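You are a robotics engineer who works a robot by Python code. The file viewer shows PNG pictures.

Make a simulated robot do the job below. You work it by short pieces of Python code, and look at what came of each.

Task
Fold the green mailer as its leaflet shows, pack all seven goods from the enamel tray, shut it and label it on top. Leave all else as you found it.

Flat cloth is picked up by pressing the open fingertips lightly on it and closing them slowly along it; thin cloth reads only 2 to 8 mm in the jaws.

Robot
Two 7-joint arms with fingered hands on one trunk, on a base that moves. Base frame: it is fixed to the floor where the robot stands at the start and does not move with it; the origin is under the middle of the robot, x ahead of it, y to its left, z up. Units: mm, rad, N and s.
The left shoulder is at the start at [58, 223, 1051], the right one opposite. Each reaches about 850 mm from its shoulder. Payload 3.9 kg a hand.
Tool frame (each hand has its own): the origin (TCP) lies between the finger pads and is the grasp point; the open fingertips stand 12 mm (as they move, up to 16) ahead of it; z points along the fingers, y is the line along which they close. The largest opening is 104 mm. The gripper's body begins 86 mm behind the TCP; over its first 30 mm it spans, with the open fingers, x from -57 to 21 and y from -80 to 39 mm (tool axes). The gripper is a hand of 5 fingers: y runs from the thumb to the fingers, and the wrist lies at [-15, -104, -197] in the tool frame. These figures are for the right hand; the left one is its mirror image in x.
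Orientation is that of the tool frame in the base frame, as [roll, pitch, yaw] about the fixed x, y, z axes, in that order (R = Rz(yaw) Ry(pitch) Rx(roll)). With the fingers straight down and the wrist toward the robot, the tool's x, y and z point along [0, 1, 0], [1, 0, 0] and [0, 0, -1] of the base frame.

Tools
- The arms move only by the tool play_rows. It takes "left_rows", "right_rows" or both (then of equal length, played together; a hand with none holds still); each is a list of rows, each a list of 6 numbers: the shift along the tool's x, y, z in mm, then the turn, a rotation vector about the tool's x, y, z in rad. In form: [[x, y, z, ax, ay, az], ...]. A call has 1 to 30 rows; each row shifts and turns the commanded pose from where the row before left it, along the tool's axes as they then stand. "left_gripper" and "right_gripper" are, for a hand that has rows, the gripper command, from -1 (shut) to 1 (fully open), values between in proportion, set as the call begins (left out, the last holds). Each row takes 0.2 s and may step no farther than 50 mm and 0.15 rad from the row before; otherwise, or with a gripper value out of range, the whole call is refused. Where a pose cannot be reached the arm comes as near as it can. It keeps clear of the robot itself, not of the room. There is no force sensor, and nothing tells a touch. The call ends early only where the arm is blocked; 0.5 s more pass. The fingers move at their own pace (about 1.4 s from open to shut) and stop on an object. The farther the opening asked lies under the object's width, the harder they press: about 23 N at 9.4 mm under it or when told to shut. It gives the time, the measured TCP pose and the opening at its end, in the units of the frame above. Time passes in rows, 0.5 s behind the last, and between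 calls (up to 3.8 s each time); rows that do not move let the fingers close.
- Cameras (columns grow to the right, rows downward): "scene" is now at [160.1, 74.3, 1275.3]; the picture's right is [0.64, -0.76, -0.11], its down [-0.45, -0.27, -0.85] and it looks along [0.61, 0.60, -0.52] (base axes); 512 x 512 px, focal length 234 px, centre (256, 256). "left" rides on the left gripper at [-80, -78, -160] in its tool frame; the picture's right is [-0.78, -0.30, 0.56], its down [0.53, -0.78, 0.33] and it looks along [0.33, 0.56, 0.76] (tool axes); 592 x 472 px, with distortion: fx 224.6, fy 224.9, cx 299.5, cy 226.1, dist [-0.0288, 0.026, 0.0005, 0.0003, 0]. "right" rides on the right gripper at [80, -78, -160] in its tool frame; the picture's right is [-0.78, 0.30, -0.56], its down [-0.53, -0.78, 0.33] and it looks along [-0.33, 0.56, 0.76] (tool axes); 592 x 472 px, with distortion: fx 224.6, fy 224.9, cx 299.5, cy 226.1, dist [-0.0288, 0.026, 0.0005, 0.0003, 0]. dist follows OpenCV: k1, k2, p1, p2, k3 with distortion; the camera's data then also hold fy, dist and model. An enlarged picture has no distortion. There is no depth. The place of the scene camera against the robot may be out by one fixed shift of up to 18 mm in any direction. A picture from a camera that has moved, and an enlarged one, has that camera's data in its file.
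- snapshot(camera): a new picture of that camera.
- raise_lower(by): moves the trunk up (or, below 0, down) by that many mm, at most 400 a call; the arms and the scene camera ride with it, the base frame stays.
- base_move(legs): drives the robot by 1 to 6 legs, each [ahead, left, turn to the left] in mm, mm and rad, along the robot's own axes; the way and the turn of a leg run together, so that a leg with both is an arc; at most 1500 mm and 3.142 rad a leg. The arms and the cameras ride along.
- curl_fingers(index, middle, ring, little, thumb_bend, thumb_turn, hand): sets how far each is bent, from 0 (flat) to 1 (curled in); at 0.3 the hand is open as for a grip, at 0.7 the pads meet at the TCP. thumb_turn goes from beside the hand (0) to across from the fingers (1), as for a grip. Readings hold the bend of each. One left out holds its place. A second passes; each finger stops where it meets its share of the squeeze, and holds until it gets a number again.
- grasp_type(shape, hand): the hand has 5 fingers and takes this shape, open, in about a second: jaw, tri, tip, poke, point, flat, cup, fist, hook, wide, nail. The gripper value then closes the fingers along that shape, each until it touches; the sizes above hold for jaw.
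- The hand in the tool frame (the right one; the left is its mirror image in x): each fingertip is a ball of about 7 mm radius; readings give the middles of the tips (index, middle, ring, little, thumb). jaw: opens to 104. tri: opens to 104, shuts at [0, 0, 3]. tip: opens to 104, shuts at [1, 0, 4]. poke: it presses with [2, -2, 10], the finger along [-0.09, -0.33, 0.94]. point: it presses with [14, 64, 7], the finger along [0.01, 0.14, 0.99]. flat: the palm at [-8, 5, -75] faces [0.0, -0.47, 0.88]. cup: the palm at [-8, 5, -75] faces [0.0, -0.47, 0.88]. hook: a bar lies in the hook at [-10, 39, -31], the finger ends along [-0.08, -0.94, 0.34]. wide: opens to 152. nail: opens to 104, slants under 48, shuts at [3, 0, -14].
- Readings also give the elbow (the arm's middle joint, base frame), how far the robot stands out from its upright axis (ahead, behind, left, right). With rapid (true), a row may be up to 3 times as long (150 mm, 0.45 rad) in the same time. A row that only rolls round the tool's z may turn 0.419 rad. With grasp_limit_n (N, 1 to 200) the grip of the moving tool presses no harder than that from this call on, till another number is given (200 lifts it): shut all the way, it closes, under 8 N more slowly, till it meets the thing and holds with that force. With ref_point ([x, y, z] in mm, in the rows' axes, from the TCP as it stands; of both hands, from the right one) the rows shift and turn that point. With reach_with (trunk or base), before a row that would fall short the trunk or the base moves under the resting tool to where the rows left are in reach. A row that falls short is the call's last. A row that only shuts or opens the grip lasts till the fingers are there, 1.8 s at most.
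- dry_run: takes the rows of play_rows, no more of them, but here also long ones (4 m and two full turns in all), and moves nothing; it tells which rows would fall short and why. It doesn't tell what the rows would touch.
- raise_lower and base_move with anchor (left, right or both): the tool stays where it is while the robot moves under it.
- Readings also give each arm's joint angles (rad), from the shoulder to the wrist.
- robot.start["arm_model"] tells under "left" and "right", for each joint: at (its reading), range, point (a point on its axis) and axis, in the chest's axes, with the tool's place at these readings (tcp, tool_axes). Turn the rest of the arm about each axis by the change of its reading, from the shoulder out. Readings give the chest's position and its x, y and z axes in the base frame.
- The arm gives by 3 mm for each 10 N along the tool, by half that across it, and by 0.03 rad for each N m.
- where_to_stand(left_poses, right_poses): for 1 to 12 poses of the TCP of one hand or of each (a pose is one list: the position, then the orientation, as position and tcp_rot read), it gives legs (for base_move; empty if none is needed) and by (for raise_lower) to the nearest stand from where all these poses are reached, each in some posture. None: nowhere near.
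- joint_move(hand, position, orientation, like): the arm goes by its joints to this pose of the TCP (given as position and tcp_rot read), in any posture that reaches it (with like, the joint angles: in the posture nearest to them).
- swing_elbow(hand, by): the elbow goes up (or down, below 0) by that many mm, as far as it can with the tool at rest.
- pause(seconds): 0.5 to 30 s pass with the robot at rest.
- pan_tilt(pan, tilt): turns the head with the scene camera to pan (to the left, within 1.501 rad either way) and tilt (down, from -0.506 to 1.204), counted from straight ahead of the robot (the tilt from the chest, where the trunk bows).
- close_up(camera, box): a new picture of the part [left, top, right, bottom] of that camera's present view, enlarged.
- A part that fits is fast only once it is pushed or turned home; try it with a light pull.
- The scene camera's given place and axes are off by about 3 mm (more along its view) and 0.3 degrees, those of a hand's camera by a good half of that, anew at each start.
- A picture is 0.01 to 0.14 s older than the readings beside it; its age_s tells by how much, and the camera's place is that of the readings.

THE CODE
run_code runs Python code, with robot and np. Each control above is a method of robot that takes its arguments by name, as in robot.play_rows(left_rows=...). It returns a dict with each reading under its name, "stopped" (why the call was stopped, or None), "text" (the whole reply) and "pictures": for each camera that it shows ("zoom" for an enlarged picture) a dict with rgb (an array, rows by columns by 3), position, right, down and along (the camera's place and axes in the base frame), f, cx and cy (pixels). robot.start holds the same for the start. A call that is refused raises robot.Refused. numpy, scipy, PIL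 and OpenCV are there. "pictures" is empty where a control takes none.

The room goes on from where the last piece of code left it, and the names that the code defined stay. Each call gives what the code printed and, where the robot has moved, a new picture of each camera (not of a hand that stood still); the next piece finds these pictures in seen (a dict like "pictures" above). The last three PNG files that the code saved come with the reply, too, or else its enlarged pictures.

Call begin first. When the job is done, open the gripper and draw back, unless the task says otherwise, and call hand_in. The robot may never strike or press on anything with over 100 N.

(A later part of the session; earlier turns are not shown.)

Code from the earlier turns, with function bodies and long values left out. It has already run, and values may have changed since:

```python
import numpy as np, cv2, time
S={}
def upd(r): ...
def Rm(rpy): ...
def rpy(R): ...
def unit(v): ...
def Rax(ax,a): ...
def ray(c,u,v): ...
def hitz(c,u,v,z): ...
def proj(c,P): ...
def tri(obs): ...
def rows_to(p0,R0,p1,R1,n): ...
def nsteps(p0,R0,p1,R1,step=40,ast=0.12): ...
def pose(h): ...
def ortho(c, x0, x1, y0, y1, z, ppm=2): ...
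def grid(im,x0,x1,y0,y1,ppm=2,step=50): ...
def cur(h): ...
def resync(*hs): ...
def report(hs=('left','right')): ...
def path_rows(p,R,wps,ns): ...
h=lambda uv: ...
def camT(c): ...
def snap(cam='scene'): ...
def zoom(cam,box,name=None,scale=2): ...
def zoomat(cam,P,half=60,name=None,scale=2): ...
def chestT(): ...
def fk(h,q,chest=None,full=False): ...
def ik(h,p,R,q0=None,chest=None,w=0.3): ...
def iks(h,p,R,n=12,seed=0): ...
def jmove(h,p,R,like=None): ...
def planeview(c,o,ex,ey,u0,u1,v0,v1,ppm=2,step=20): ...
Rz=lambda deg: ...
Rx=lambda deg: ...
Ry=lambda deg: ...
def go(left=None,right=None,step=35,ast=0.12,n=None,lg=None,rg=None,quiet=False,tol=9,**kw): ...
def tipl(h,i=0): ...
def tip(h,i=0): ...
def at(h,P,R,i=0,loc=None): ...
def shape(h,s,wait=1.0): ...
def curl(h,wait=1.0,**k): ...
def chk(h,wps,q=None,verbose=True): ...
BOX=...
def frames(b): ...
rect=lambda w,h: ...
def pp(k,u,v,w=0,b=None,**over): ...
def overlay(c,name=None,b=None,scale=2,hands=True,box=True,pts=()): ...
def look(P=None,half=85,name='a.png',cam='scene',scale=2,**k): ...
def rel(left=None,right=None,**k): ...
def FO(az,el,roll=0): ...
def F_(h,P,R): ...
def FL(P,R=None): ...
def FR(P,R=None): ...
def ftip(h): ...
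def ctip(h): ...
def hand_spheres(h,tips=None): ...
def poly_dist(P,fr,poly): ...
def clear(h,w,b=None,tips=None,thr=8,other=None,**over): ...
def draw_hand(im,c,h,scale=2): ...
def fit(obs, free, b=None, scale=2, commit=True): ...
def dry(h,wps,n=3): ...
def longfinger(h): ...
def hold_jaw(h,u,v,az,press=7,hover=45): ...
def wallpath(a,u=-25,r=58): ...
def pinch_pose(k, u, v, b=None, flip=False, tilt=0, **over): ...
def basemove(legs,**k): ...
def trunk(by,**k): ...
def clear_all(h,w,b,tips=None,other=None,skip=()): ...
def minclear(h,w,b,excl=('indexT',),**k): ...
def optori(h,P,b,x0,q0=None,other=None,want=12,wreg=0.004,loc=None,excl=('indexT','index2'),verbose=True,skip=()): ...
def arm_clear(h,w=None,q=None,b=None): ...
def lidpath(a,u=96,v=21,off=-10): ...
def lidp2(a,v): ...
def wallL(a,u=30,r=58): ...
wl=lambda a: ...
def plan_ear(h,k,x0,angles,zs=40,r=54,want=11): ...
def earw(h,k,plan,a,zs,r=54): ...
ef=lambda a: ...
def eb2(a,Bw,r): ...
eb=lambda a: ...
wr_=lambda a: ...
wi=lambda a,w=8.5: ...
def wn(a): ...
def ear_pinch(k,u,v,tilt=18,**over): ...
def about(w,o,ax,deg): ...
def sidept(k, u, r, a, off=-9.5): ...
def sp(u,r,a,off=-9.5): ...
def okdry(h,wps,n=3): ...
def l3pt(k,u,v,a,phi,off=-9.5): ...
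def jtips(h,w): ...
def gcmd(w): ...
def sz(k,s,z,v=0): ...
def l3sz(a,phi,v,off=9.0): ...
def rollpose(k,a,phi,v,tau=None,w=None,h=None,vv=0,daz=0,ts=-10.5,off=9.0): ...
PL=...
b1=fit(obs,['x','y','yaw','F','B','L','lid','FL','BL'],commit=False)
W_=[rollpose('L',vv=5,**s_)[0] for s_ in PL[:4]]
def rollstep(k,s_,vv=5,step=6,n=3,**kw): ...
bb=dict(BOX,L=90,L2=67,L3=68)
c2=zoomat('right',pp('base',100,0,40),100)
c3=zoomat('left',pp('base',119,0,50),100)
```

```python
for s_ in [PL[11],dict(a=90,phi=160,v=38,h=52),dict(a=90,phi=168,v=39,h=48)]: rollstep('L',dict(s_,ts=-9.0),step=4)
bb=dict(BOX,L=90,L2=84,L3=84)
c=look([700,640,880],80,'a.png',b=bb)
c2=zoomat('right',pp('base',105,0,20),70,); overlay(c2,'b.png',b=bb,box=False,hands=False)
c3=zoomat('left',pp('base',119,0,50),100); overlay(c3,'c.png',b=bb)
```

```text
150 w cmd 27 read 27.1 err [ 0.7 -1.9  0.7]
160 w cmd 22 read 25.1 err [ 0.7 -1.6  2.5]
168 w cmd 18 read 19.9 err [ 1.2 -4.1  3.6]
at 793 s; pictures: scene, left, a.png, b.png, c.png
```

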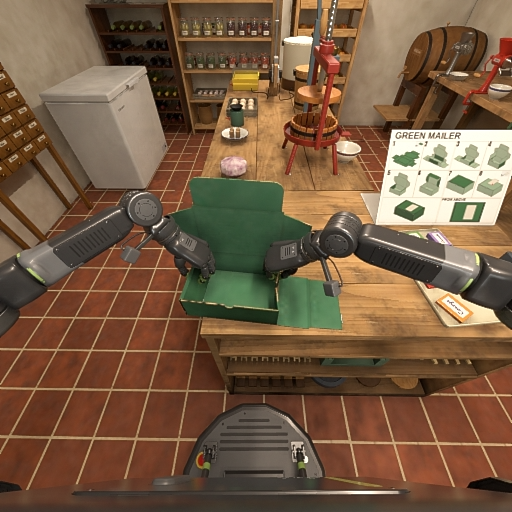

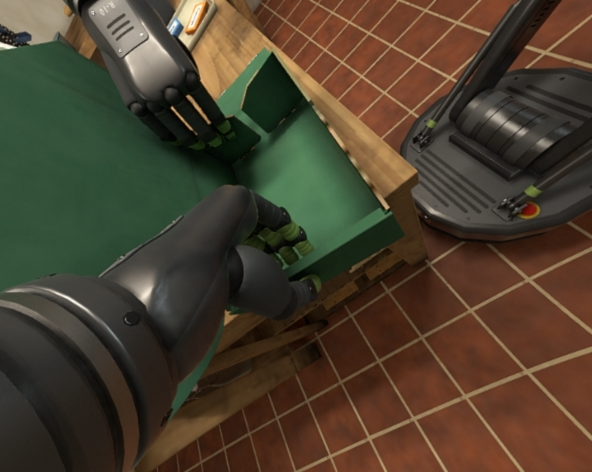

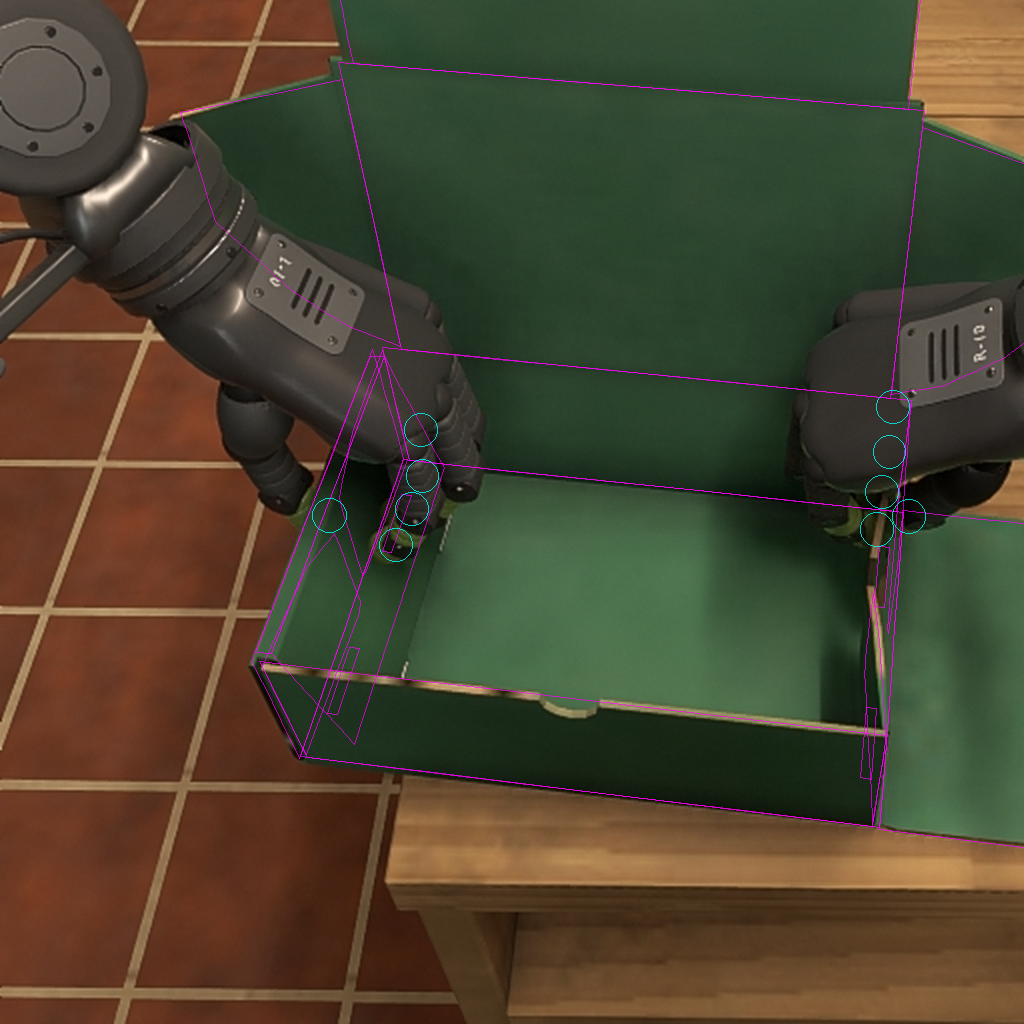

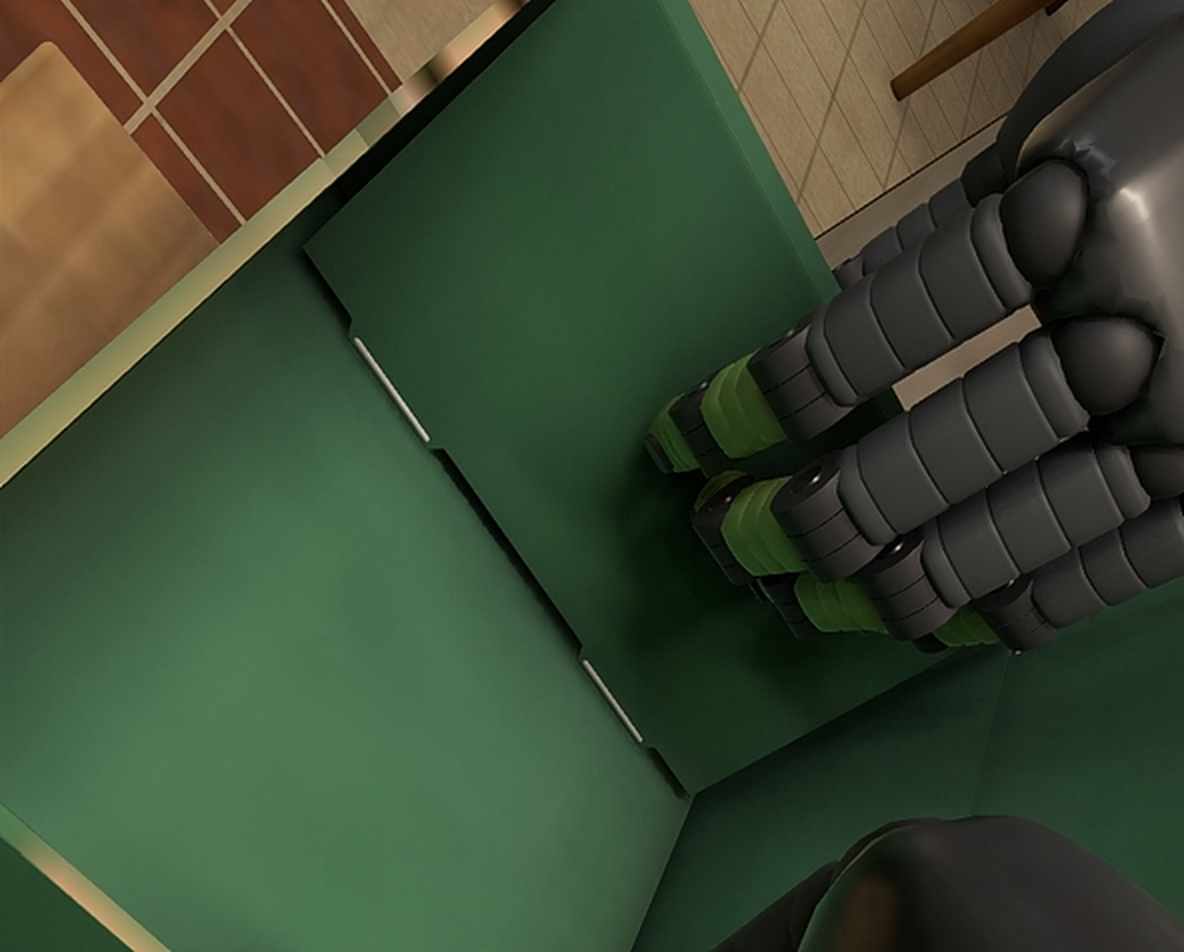

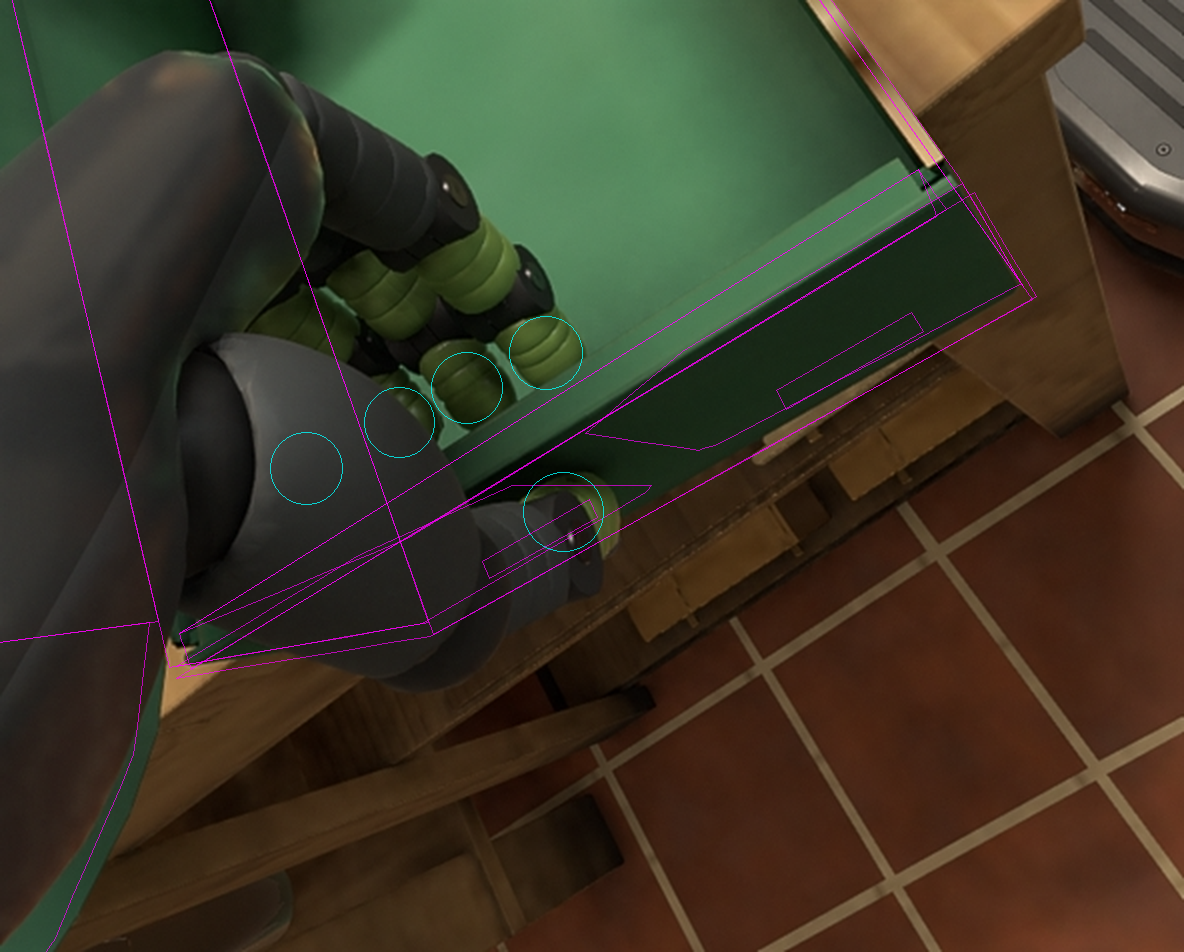

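```python
def tosz(k,P):
    o,e,d,n=frames(BOX)['base']; q=P-o; sg=1 if k=='L' else -1
    return np.array([119.2-sg*q@e,q@n,q@d])
for i in range(5): print(tosz('L',tip('left',i)).round(1),tipl('left',i))
rel(left=[0,-1.5,4],n=3)
for i in range(5): print(tosz('L',tip('left',i)).round(1),tipl('left',i))
c2=zoomat('right',pp('base',95,-41,5),25,); overlay(c2,'b.png',box=False,hands=False)
c3=zoomat('left',pp('base',116,-70,75),30); overlay(c3,'c.png',box=False,hands=False)
c=zoomat('right',pp('base',105,0,20),70,); overlay(c,'a.png',b=dict(BOX,L=90,L2=78,L3=80))
```

```text
[26.8 46.1  0.1] [-6.6 15.4  4.3]
[29.  47.6 18. ] [11.3 17.3  2.5]
[29.6 50.1 33.7] [27.  17.5  0. ]
[27.  62.6 49. ] [ 42.3  13.  -12. ]
[-2.8 52.4  6.9] [  0.1 -14.8   2.4]
left: p=[702.6 705.4 874.6] w=19.4 err=[ 1.2 -2.2 -0.2] aerr=[-0.007  0.001 -0.006]
[28.1 45.8  0.6] [-6.  17.2  4.5]
[28.4 46.7 17.9] [11.3 17.3  3.6]
[29.2 50.2 33.6] [27.  17.5  0. ]
[26.6 62.7 48.9] [ 42.3  13.  -12. ]
[-3.2 52.6  6.9] [  0.1 -14.8   2.4]
at 794 s; pictures: scene, b.png, c.png, a.png
```

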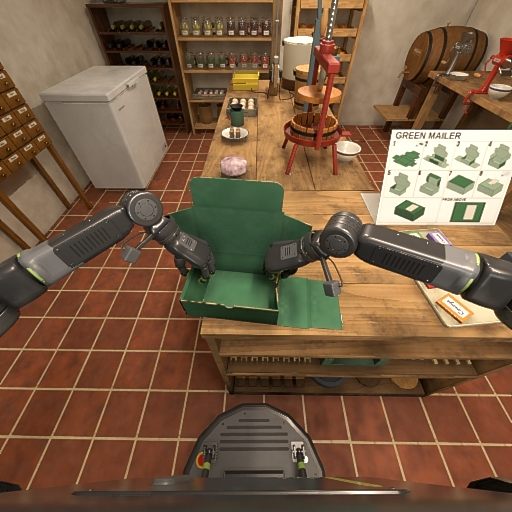

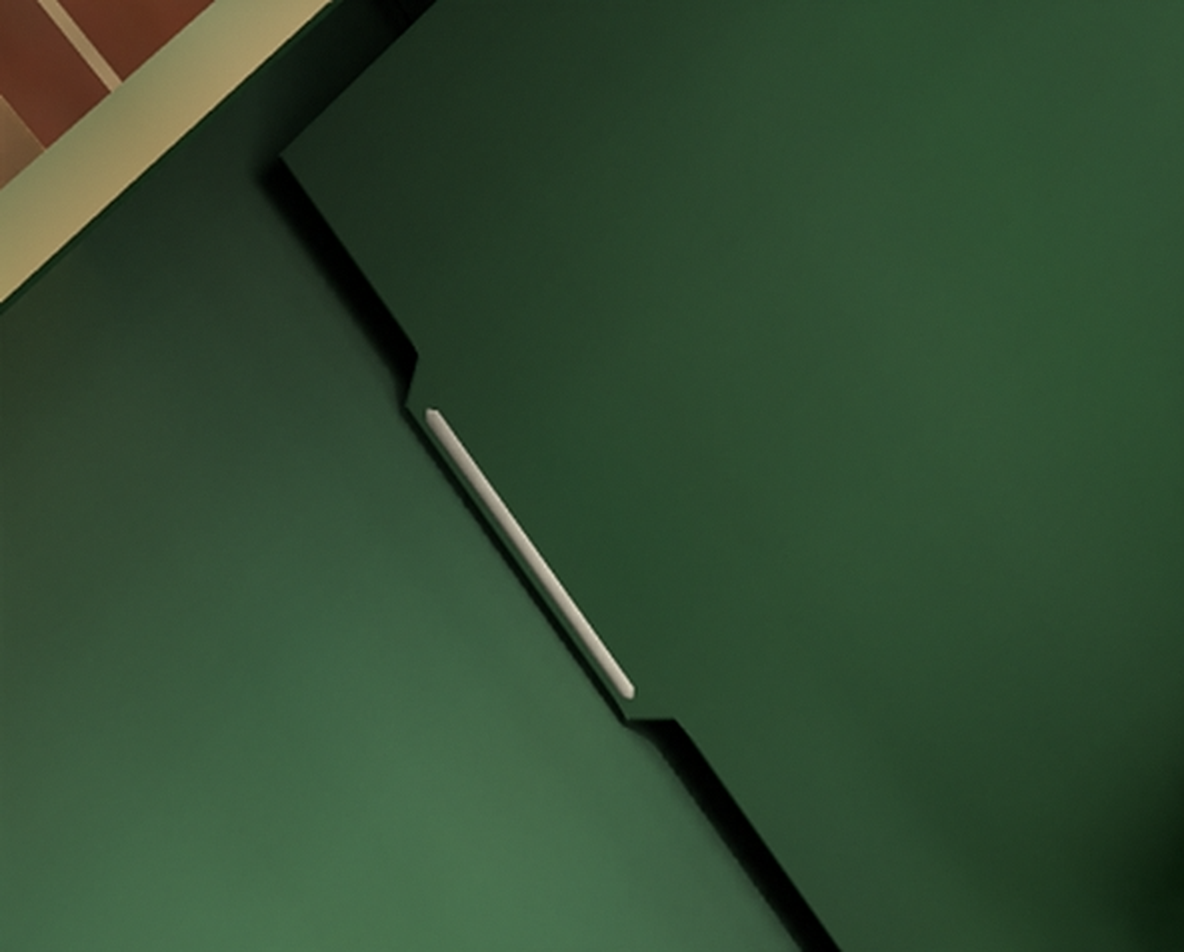

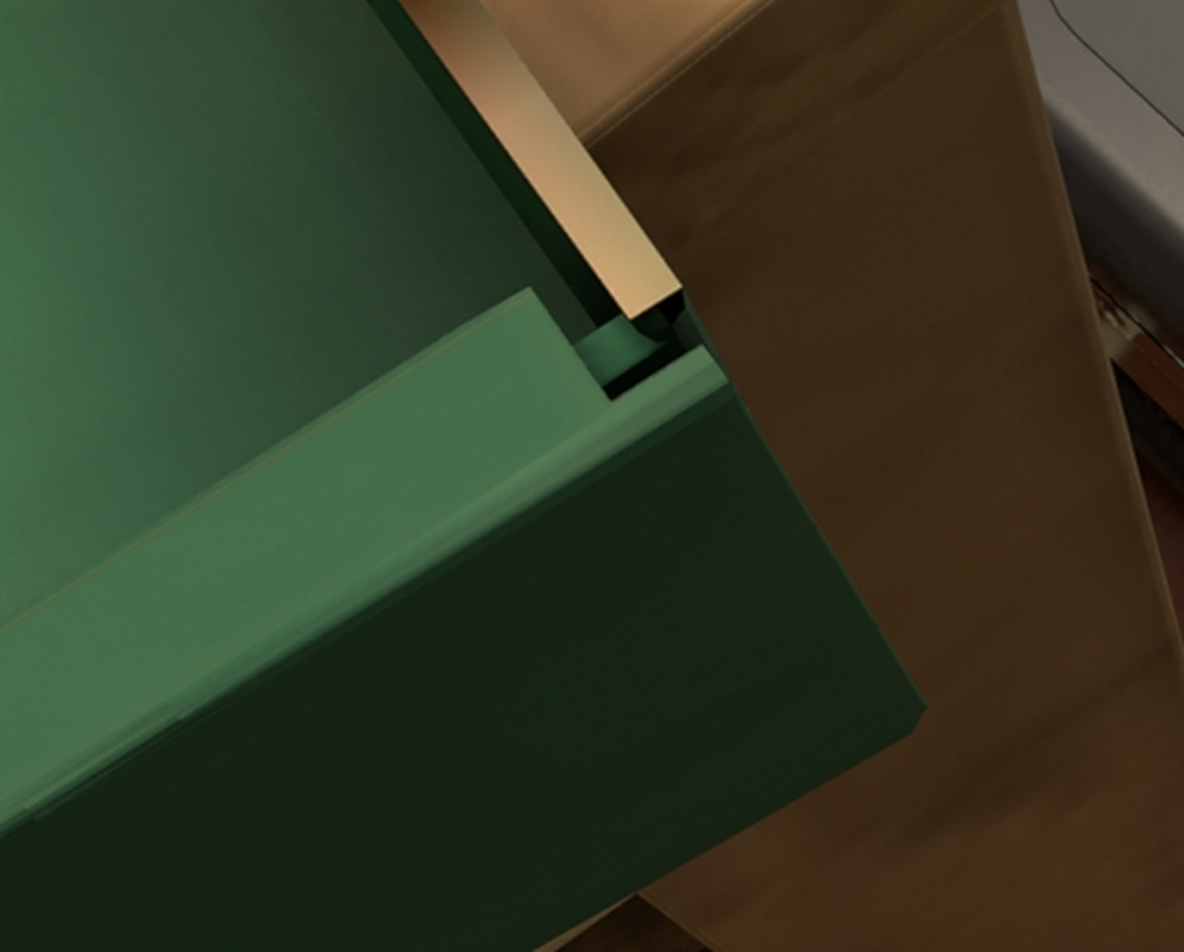

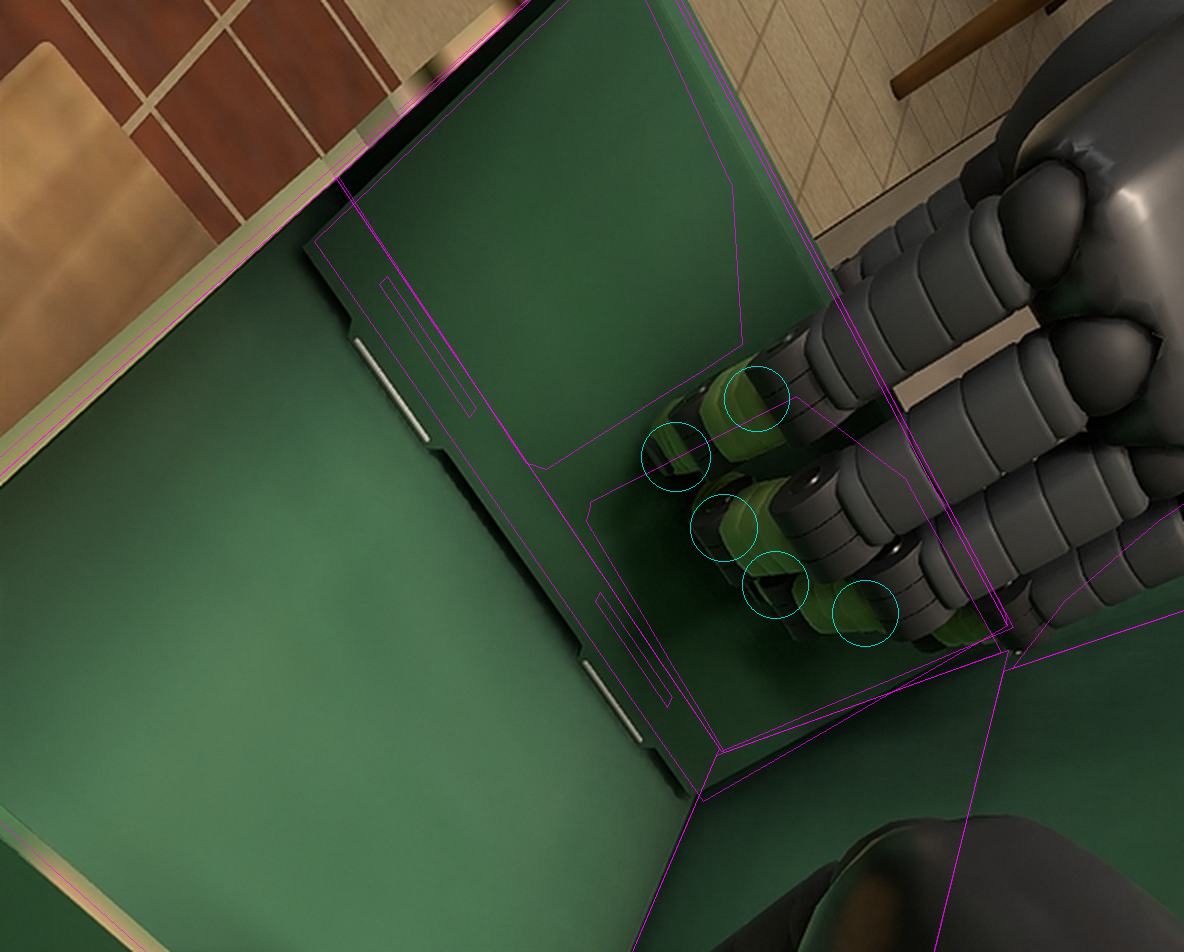

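```python
def closestep(k,w_from,w_to,dtau,dz=0,ds=0):
    hand='left' if k=='L' else 'right'
    p,R=cur(hand); T=p+R@np.array([0,-8-w_from/2,2.5]); o,e,d,n=frames(BOX)['base']; sg=1 if k=='L' else -1
    T=T+dz*n-sg*ds*e
    R2=R@Rx(0)
    R2=Rax(np.cross(R[:,1],[0,0,1.]),np.radians(dtau))@R
    p2=T-R2@np.array([0,-8-w_to/2,2.5])
    go(**{hand:(p2,R2),hand[0]+'g':gcmd(w_to)},n=3,quiet=True)
    print('w',w_to,'read',S[hand+'_gripper_width'],'err',(pose(hand)[0]-p2).round(1),[tosz(k,tip(hand,i))[:2].round(1) for i in (0,1,4)])
closestep('L',18,14,4)
closestep('L',14,10,3)
c=zoomat('right',pp('base',105,0,20),70,); overlay(c,'a.png',b=dict(BOX,L=90,L2=78,L3=92))
c3=zoomat('left',pp('base',119,0,50),100); overlay(c3,'c.png',b=bb)
```

```text
w 14 read 18.6 err [ 3.6 -1.2  0.1] [array([23.8, 49.5]), array([25.4, 49.4]), array([-4.3, 53. ])]
w 10 read 15.9 err [ 0.6 -1.2 -0.9] [array([22.3, 50.2]), array([22.9, 50. ]), array([-5. , 52.3])]
at 796 s; pictures: scene, left, a.png, c.png
```

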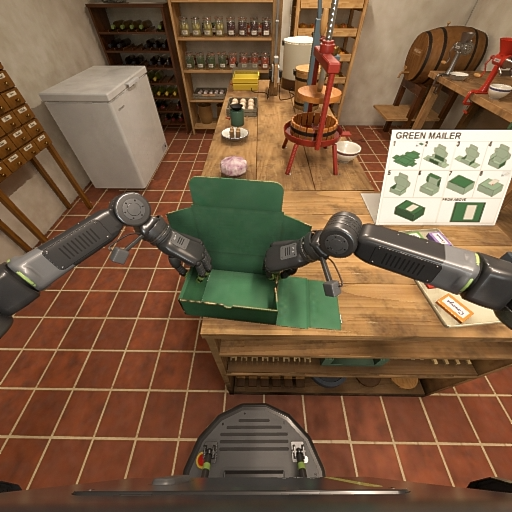

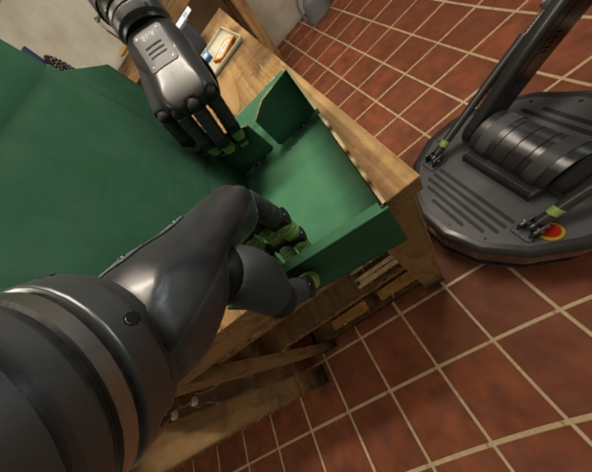

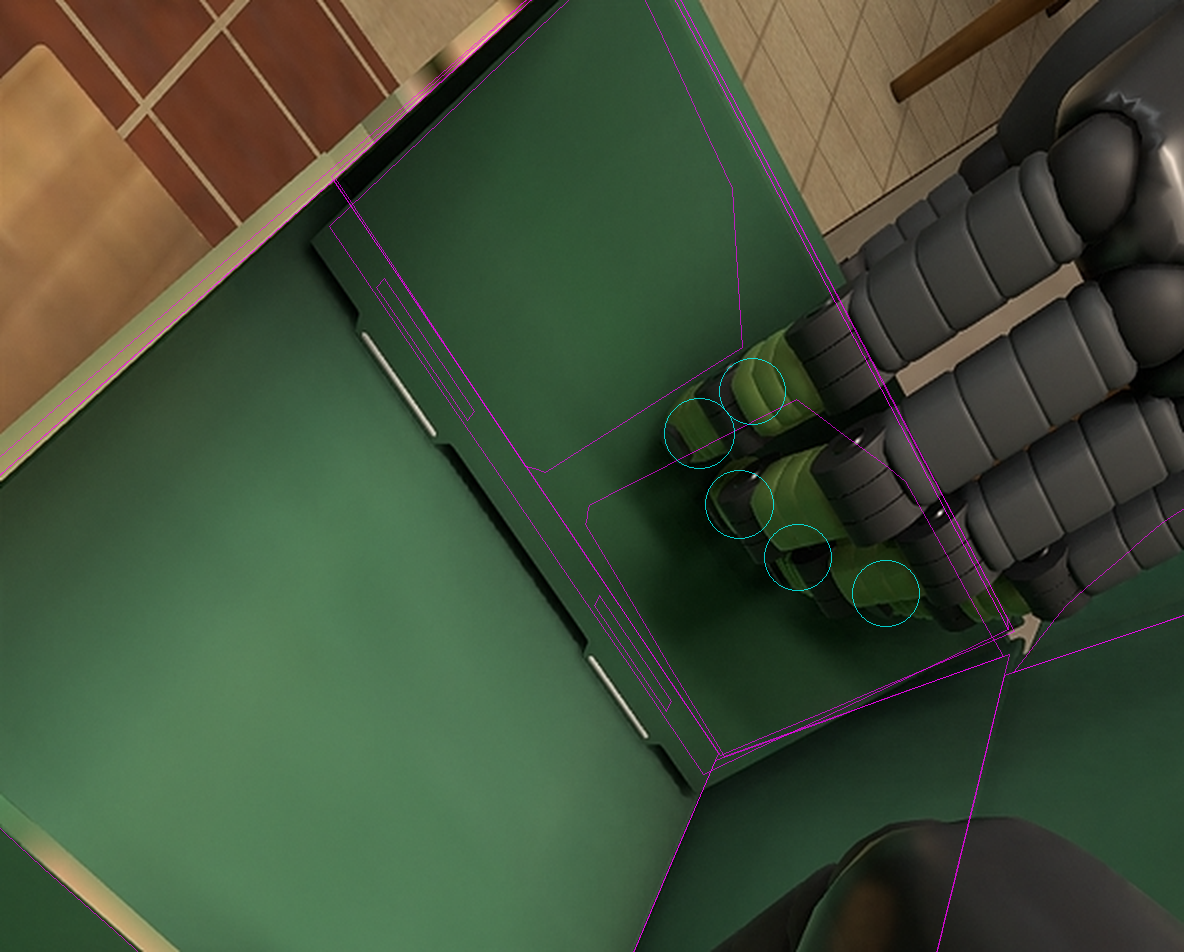

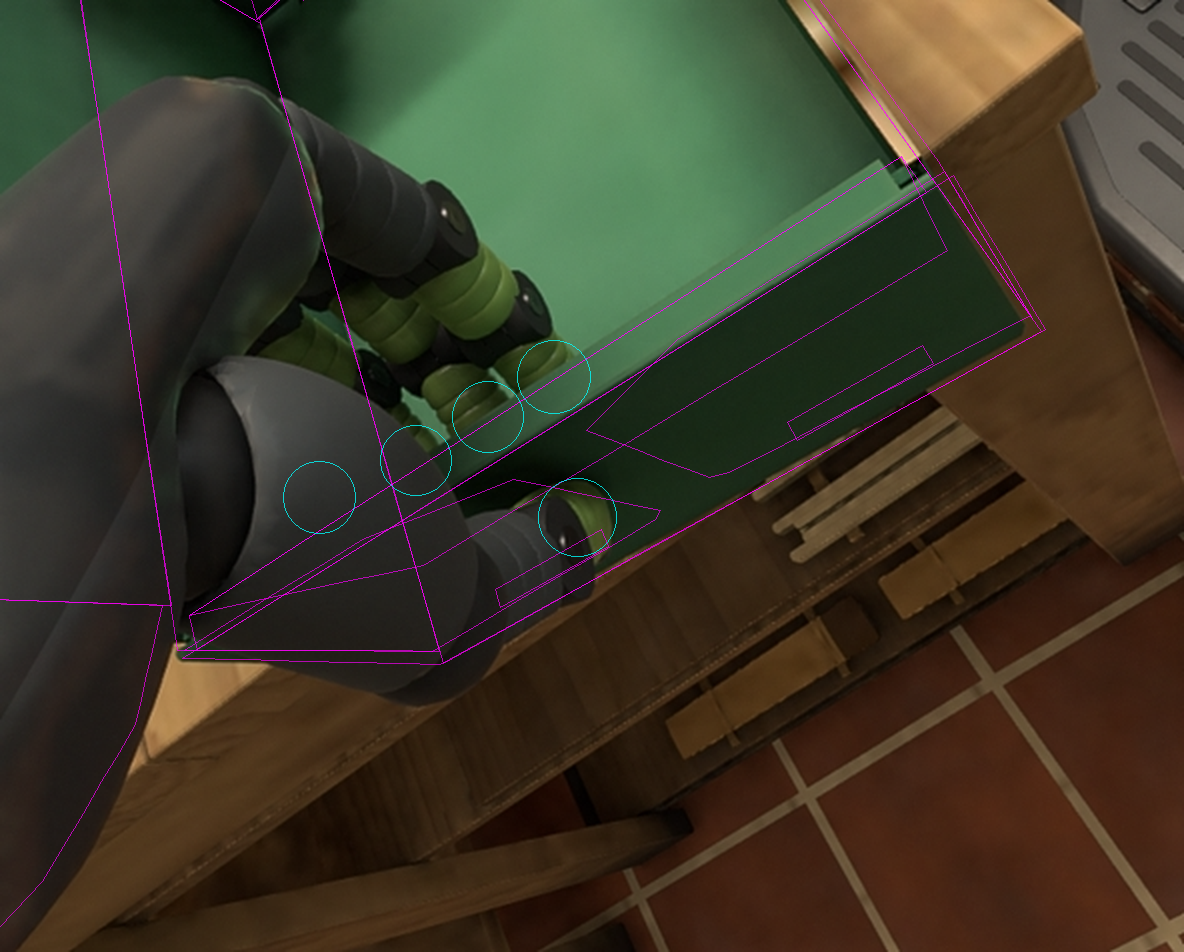

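```python
closestep('L',10,6,4,ds=1)
c=zoomat('right',pp('base',105,0,20),70,); overlay(c,'a.png',b=dict(BOX,L=90,L2=70,L3=100))
closestep('L',6,0,3,ds=2)
c=zoomat('right',pp('base',105,0,20),70,); overlay(c,'b.png',b=dict(BOX,L=90,L2=70,L3=100))
c3=look([700,640,880],80,'c.png',b=dict(BOX,L=90,L2=70,L3=100))
```

```text
w 6 read 14.0 err [ 1.5 -2.5  0.6] [array([22.6, 53.5]), array([23.2, 53.3]), array([-5.2, 54.6])]
w 0 read 13.9 err [ 0.5 -2.   0.2] [array([20.9, 54.3]), array([21.8, 54.1]), array([-5.8, 53.2])]
at 798 s; pictures: scene, left, a.png, b.png, c.png
```

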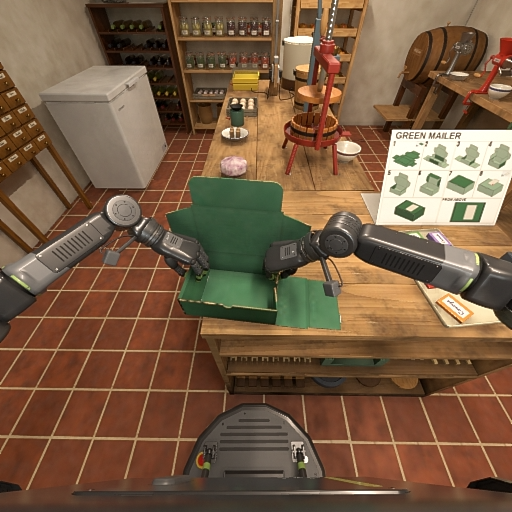

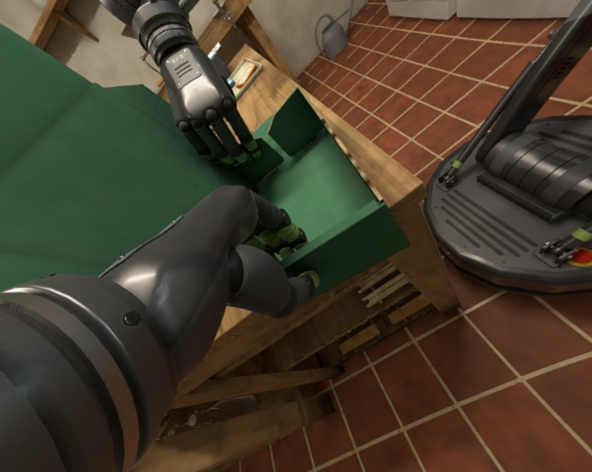

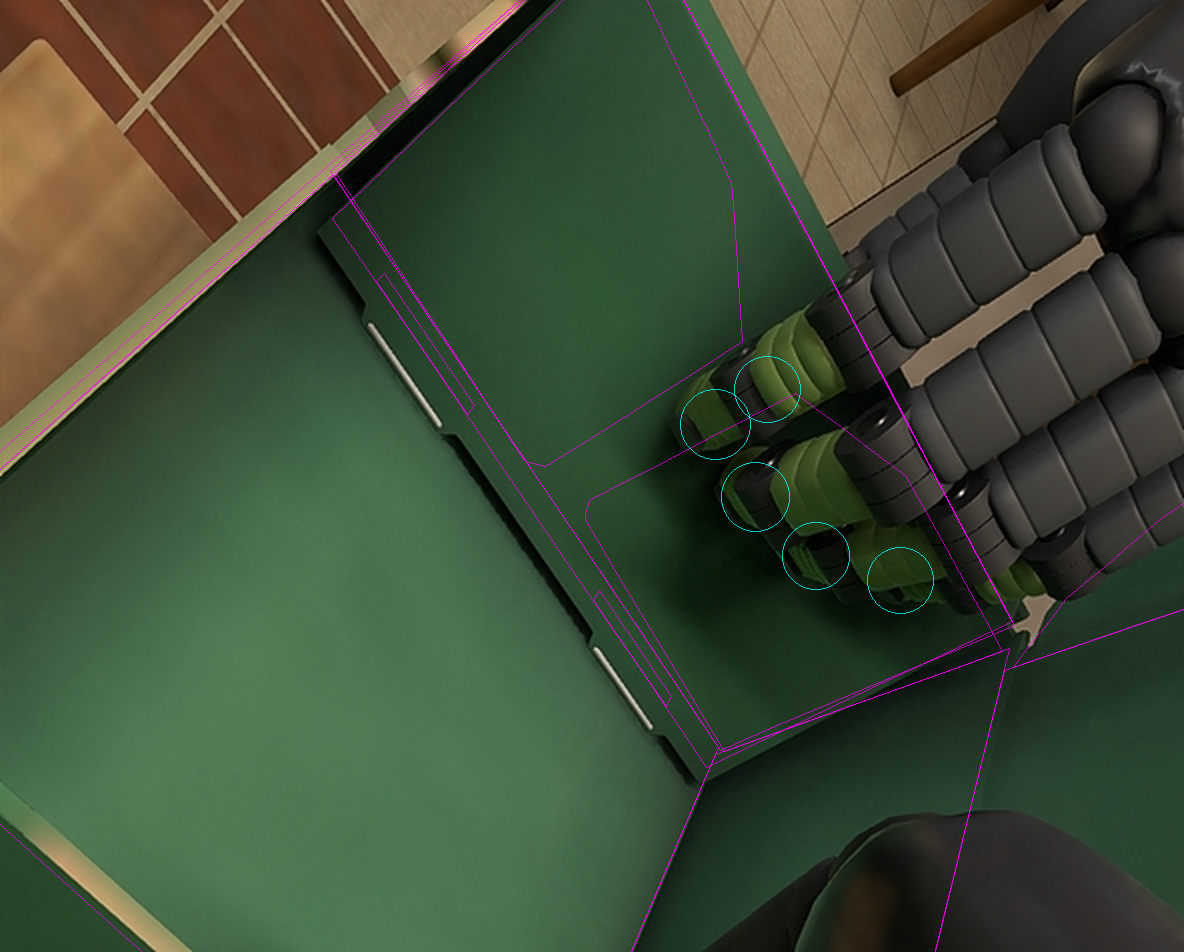

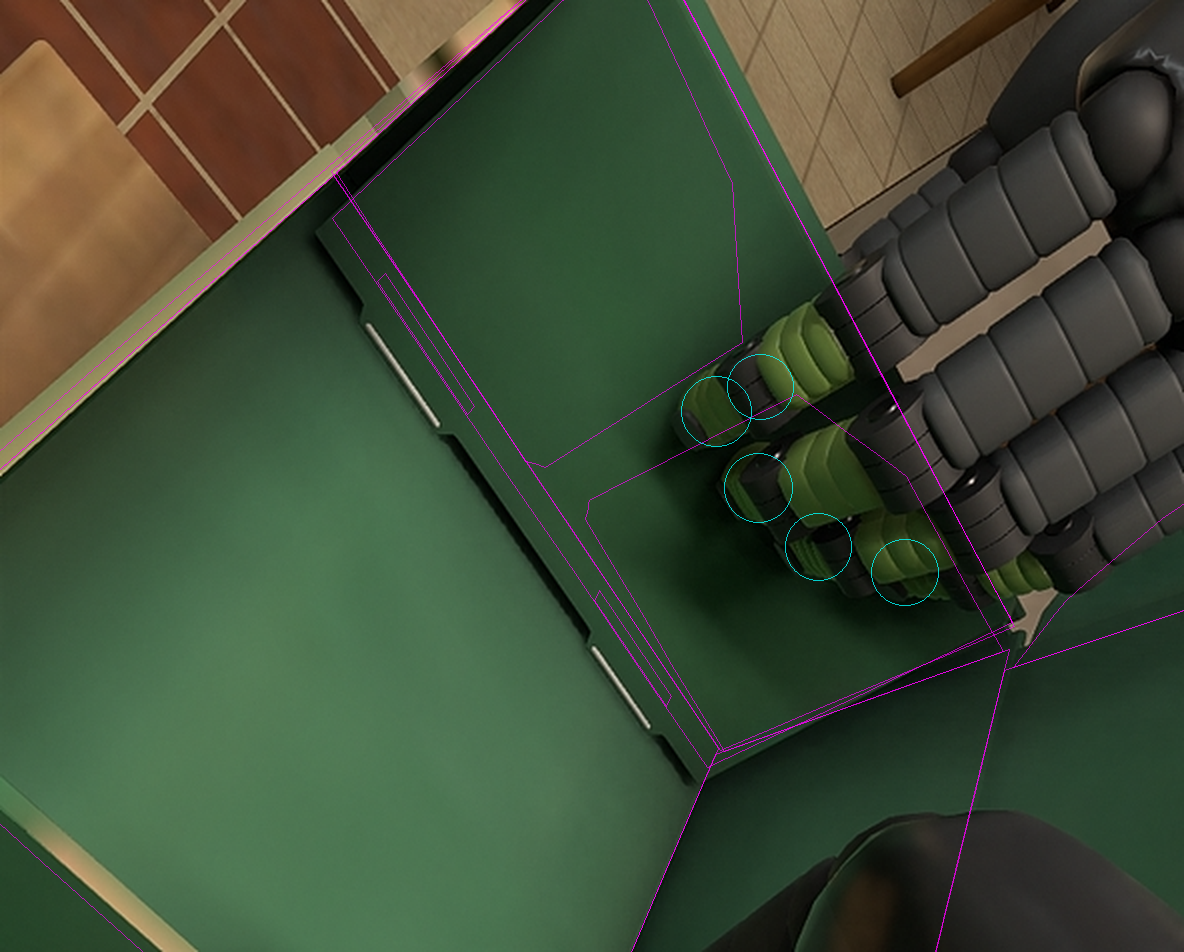

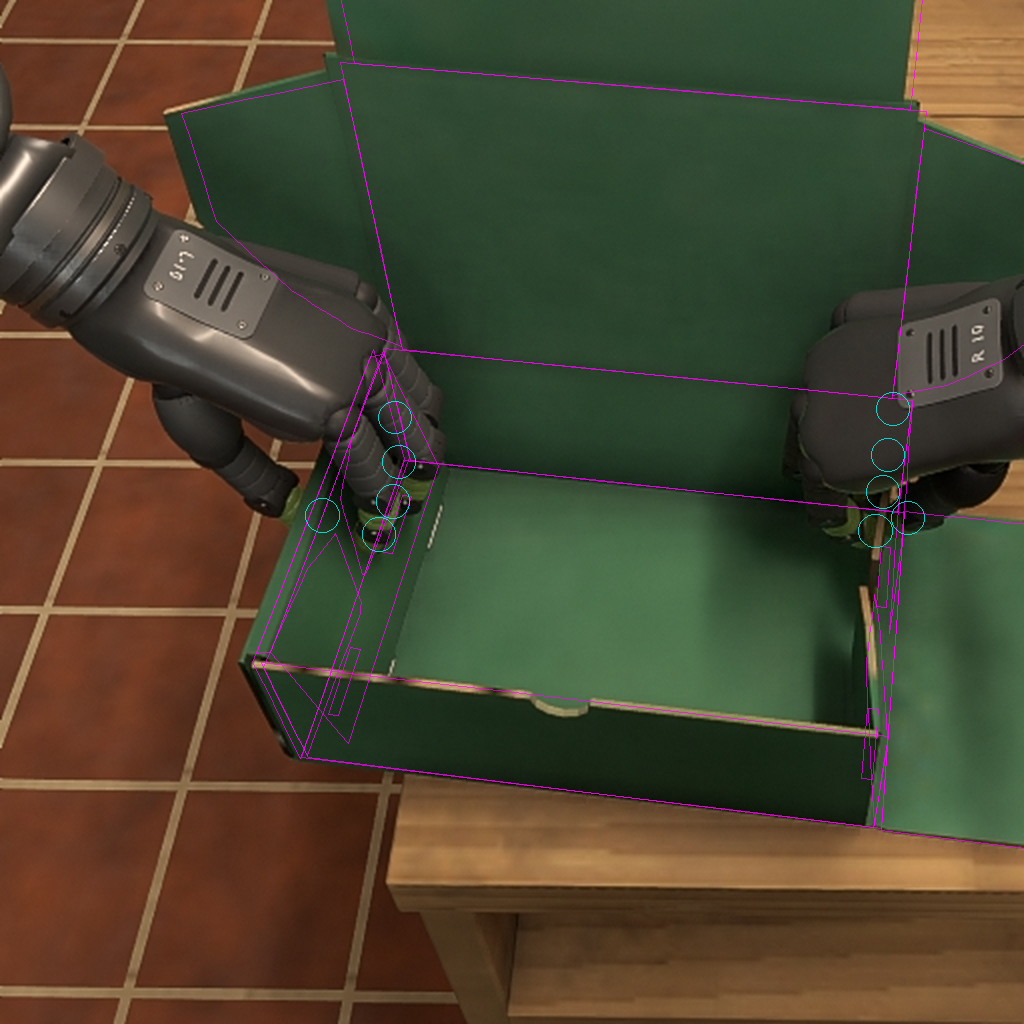

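```python
obs=[(c3,(253,663),'F',116.2,78.5),(c3,(878,734),'F',-116.2,78.5),(c3,(327,55),'lid',107.5,148.5),(c3,(918,103),'lid',-107.5,148.5),(c3,(165,113),'WL',119,68.5),(c3,(295,757),'base',119.2,-77.2),(c3,(868,826),'base',-116.2,-77.2)]
b1=fit(obs,['x','y','yaw','F','B'],commit=False)
BOX.update(x=b1['x'],y=b1['y'],yaw=b1['yaw'])
for px in [(366,324),(438,426),(592,648),(648,727)]:
    P=hitz(c,px[0]/2,px[1]/2,BOX['z']+1.5); print(tosz('L',P).round(1))
cA=zoomat('left',pp('base',116,-70,75),30); overlay(cA,'a.png',b=dict(BOX,L=90,L2=70,L3=90),hands=False)
cB=zoomat('scene',pp('base',116,-70,75),22); overlay(cB,'b.png',box=False,hands=False)
cC=zoomat('right',pp('base',116,70,75),30); overlay(cC,'c.png',box=False,hands=False)
```

```text
{'x': 683.1, 'y': 603.5, 'yaw': -6.66, 'F': 89.7, 'B': 86.36} res mm [0.6 0.9 1.7 1.8 2.2 1.  1.2]
[ 27.6   1.5 -52.2]
[ 27.5   1.5 -28. ]
[28.2  1.5 30.8]
[28.   1.5 54.6]
at 798 s; pictures: a.png, b.png, c.png
```

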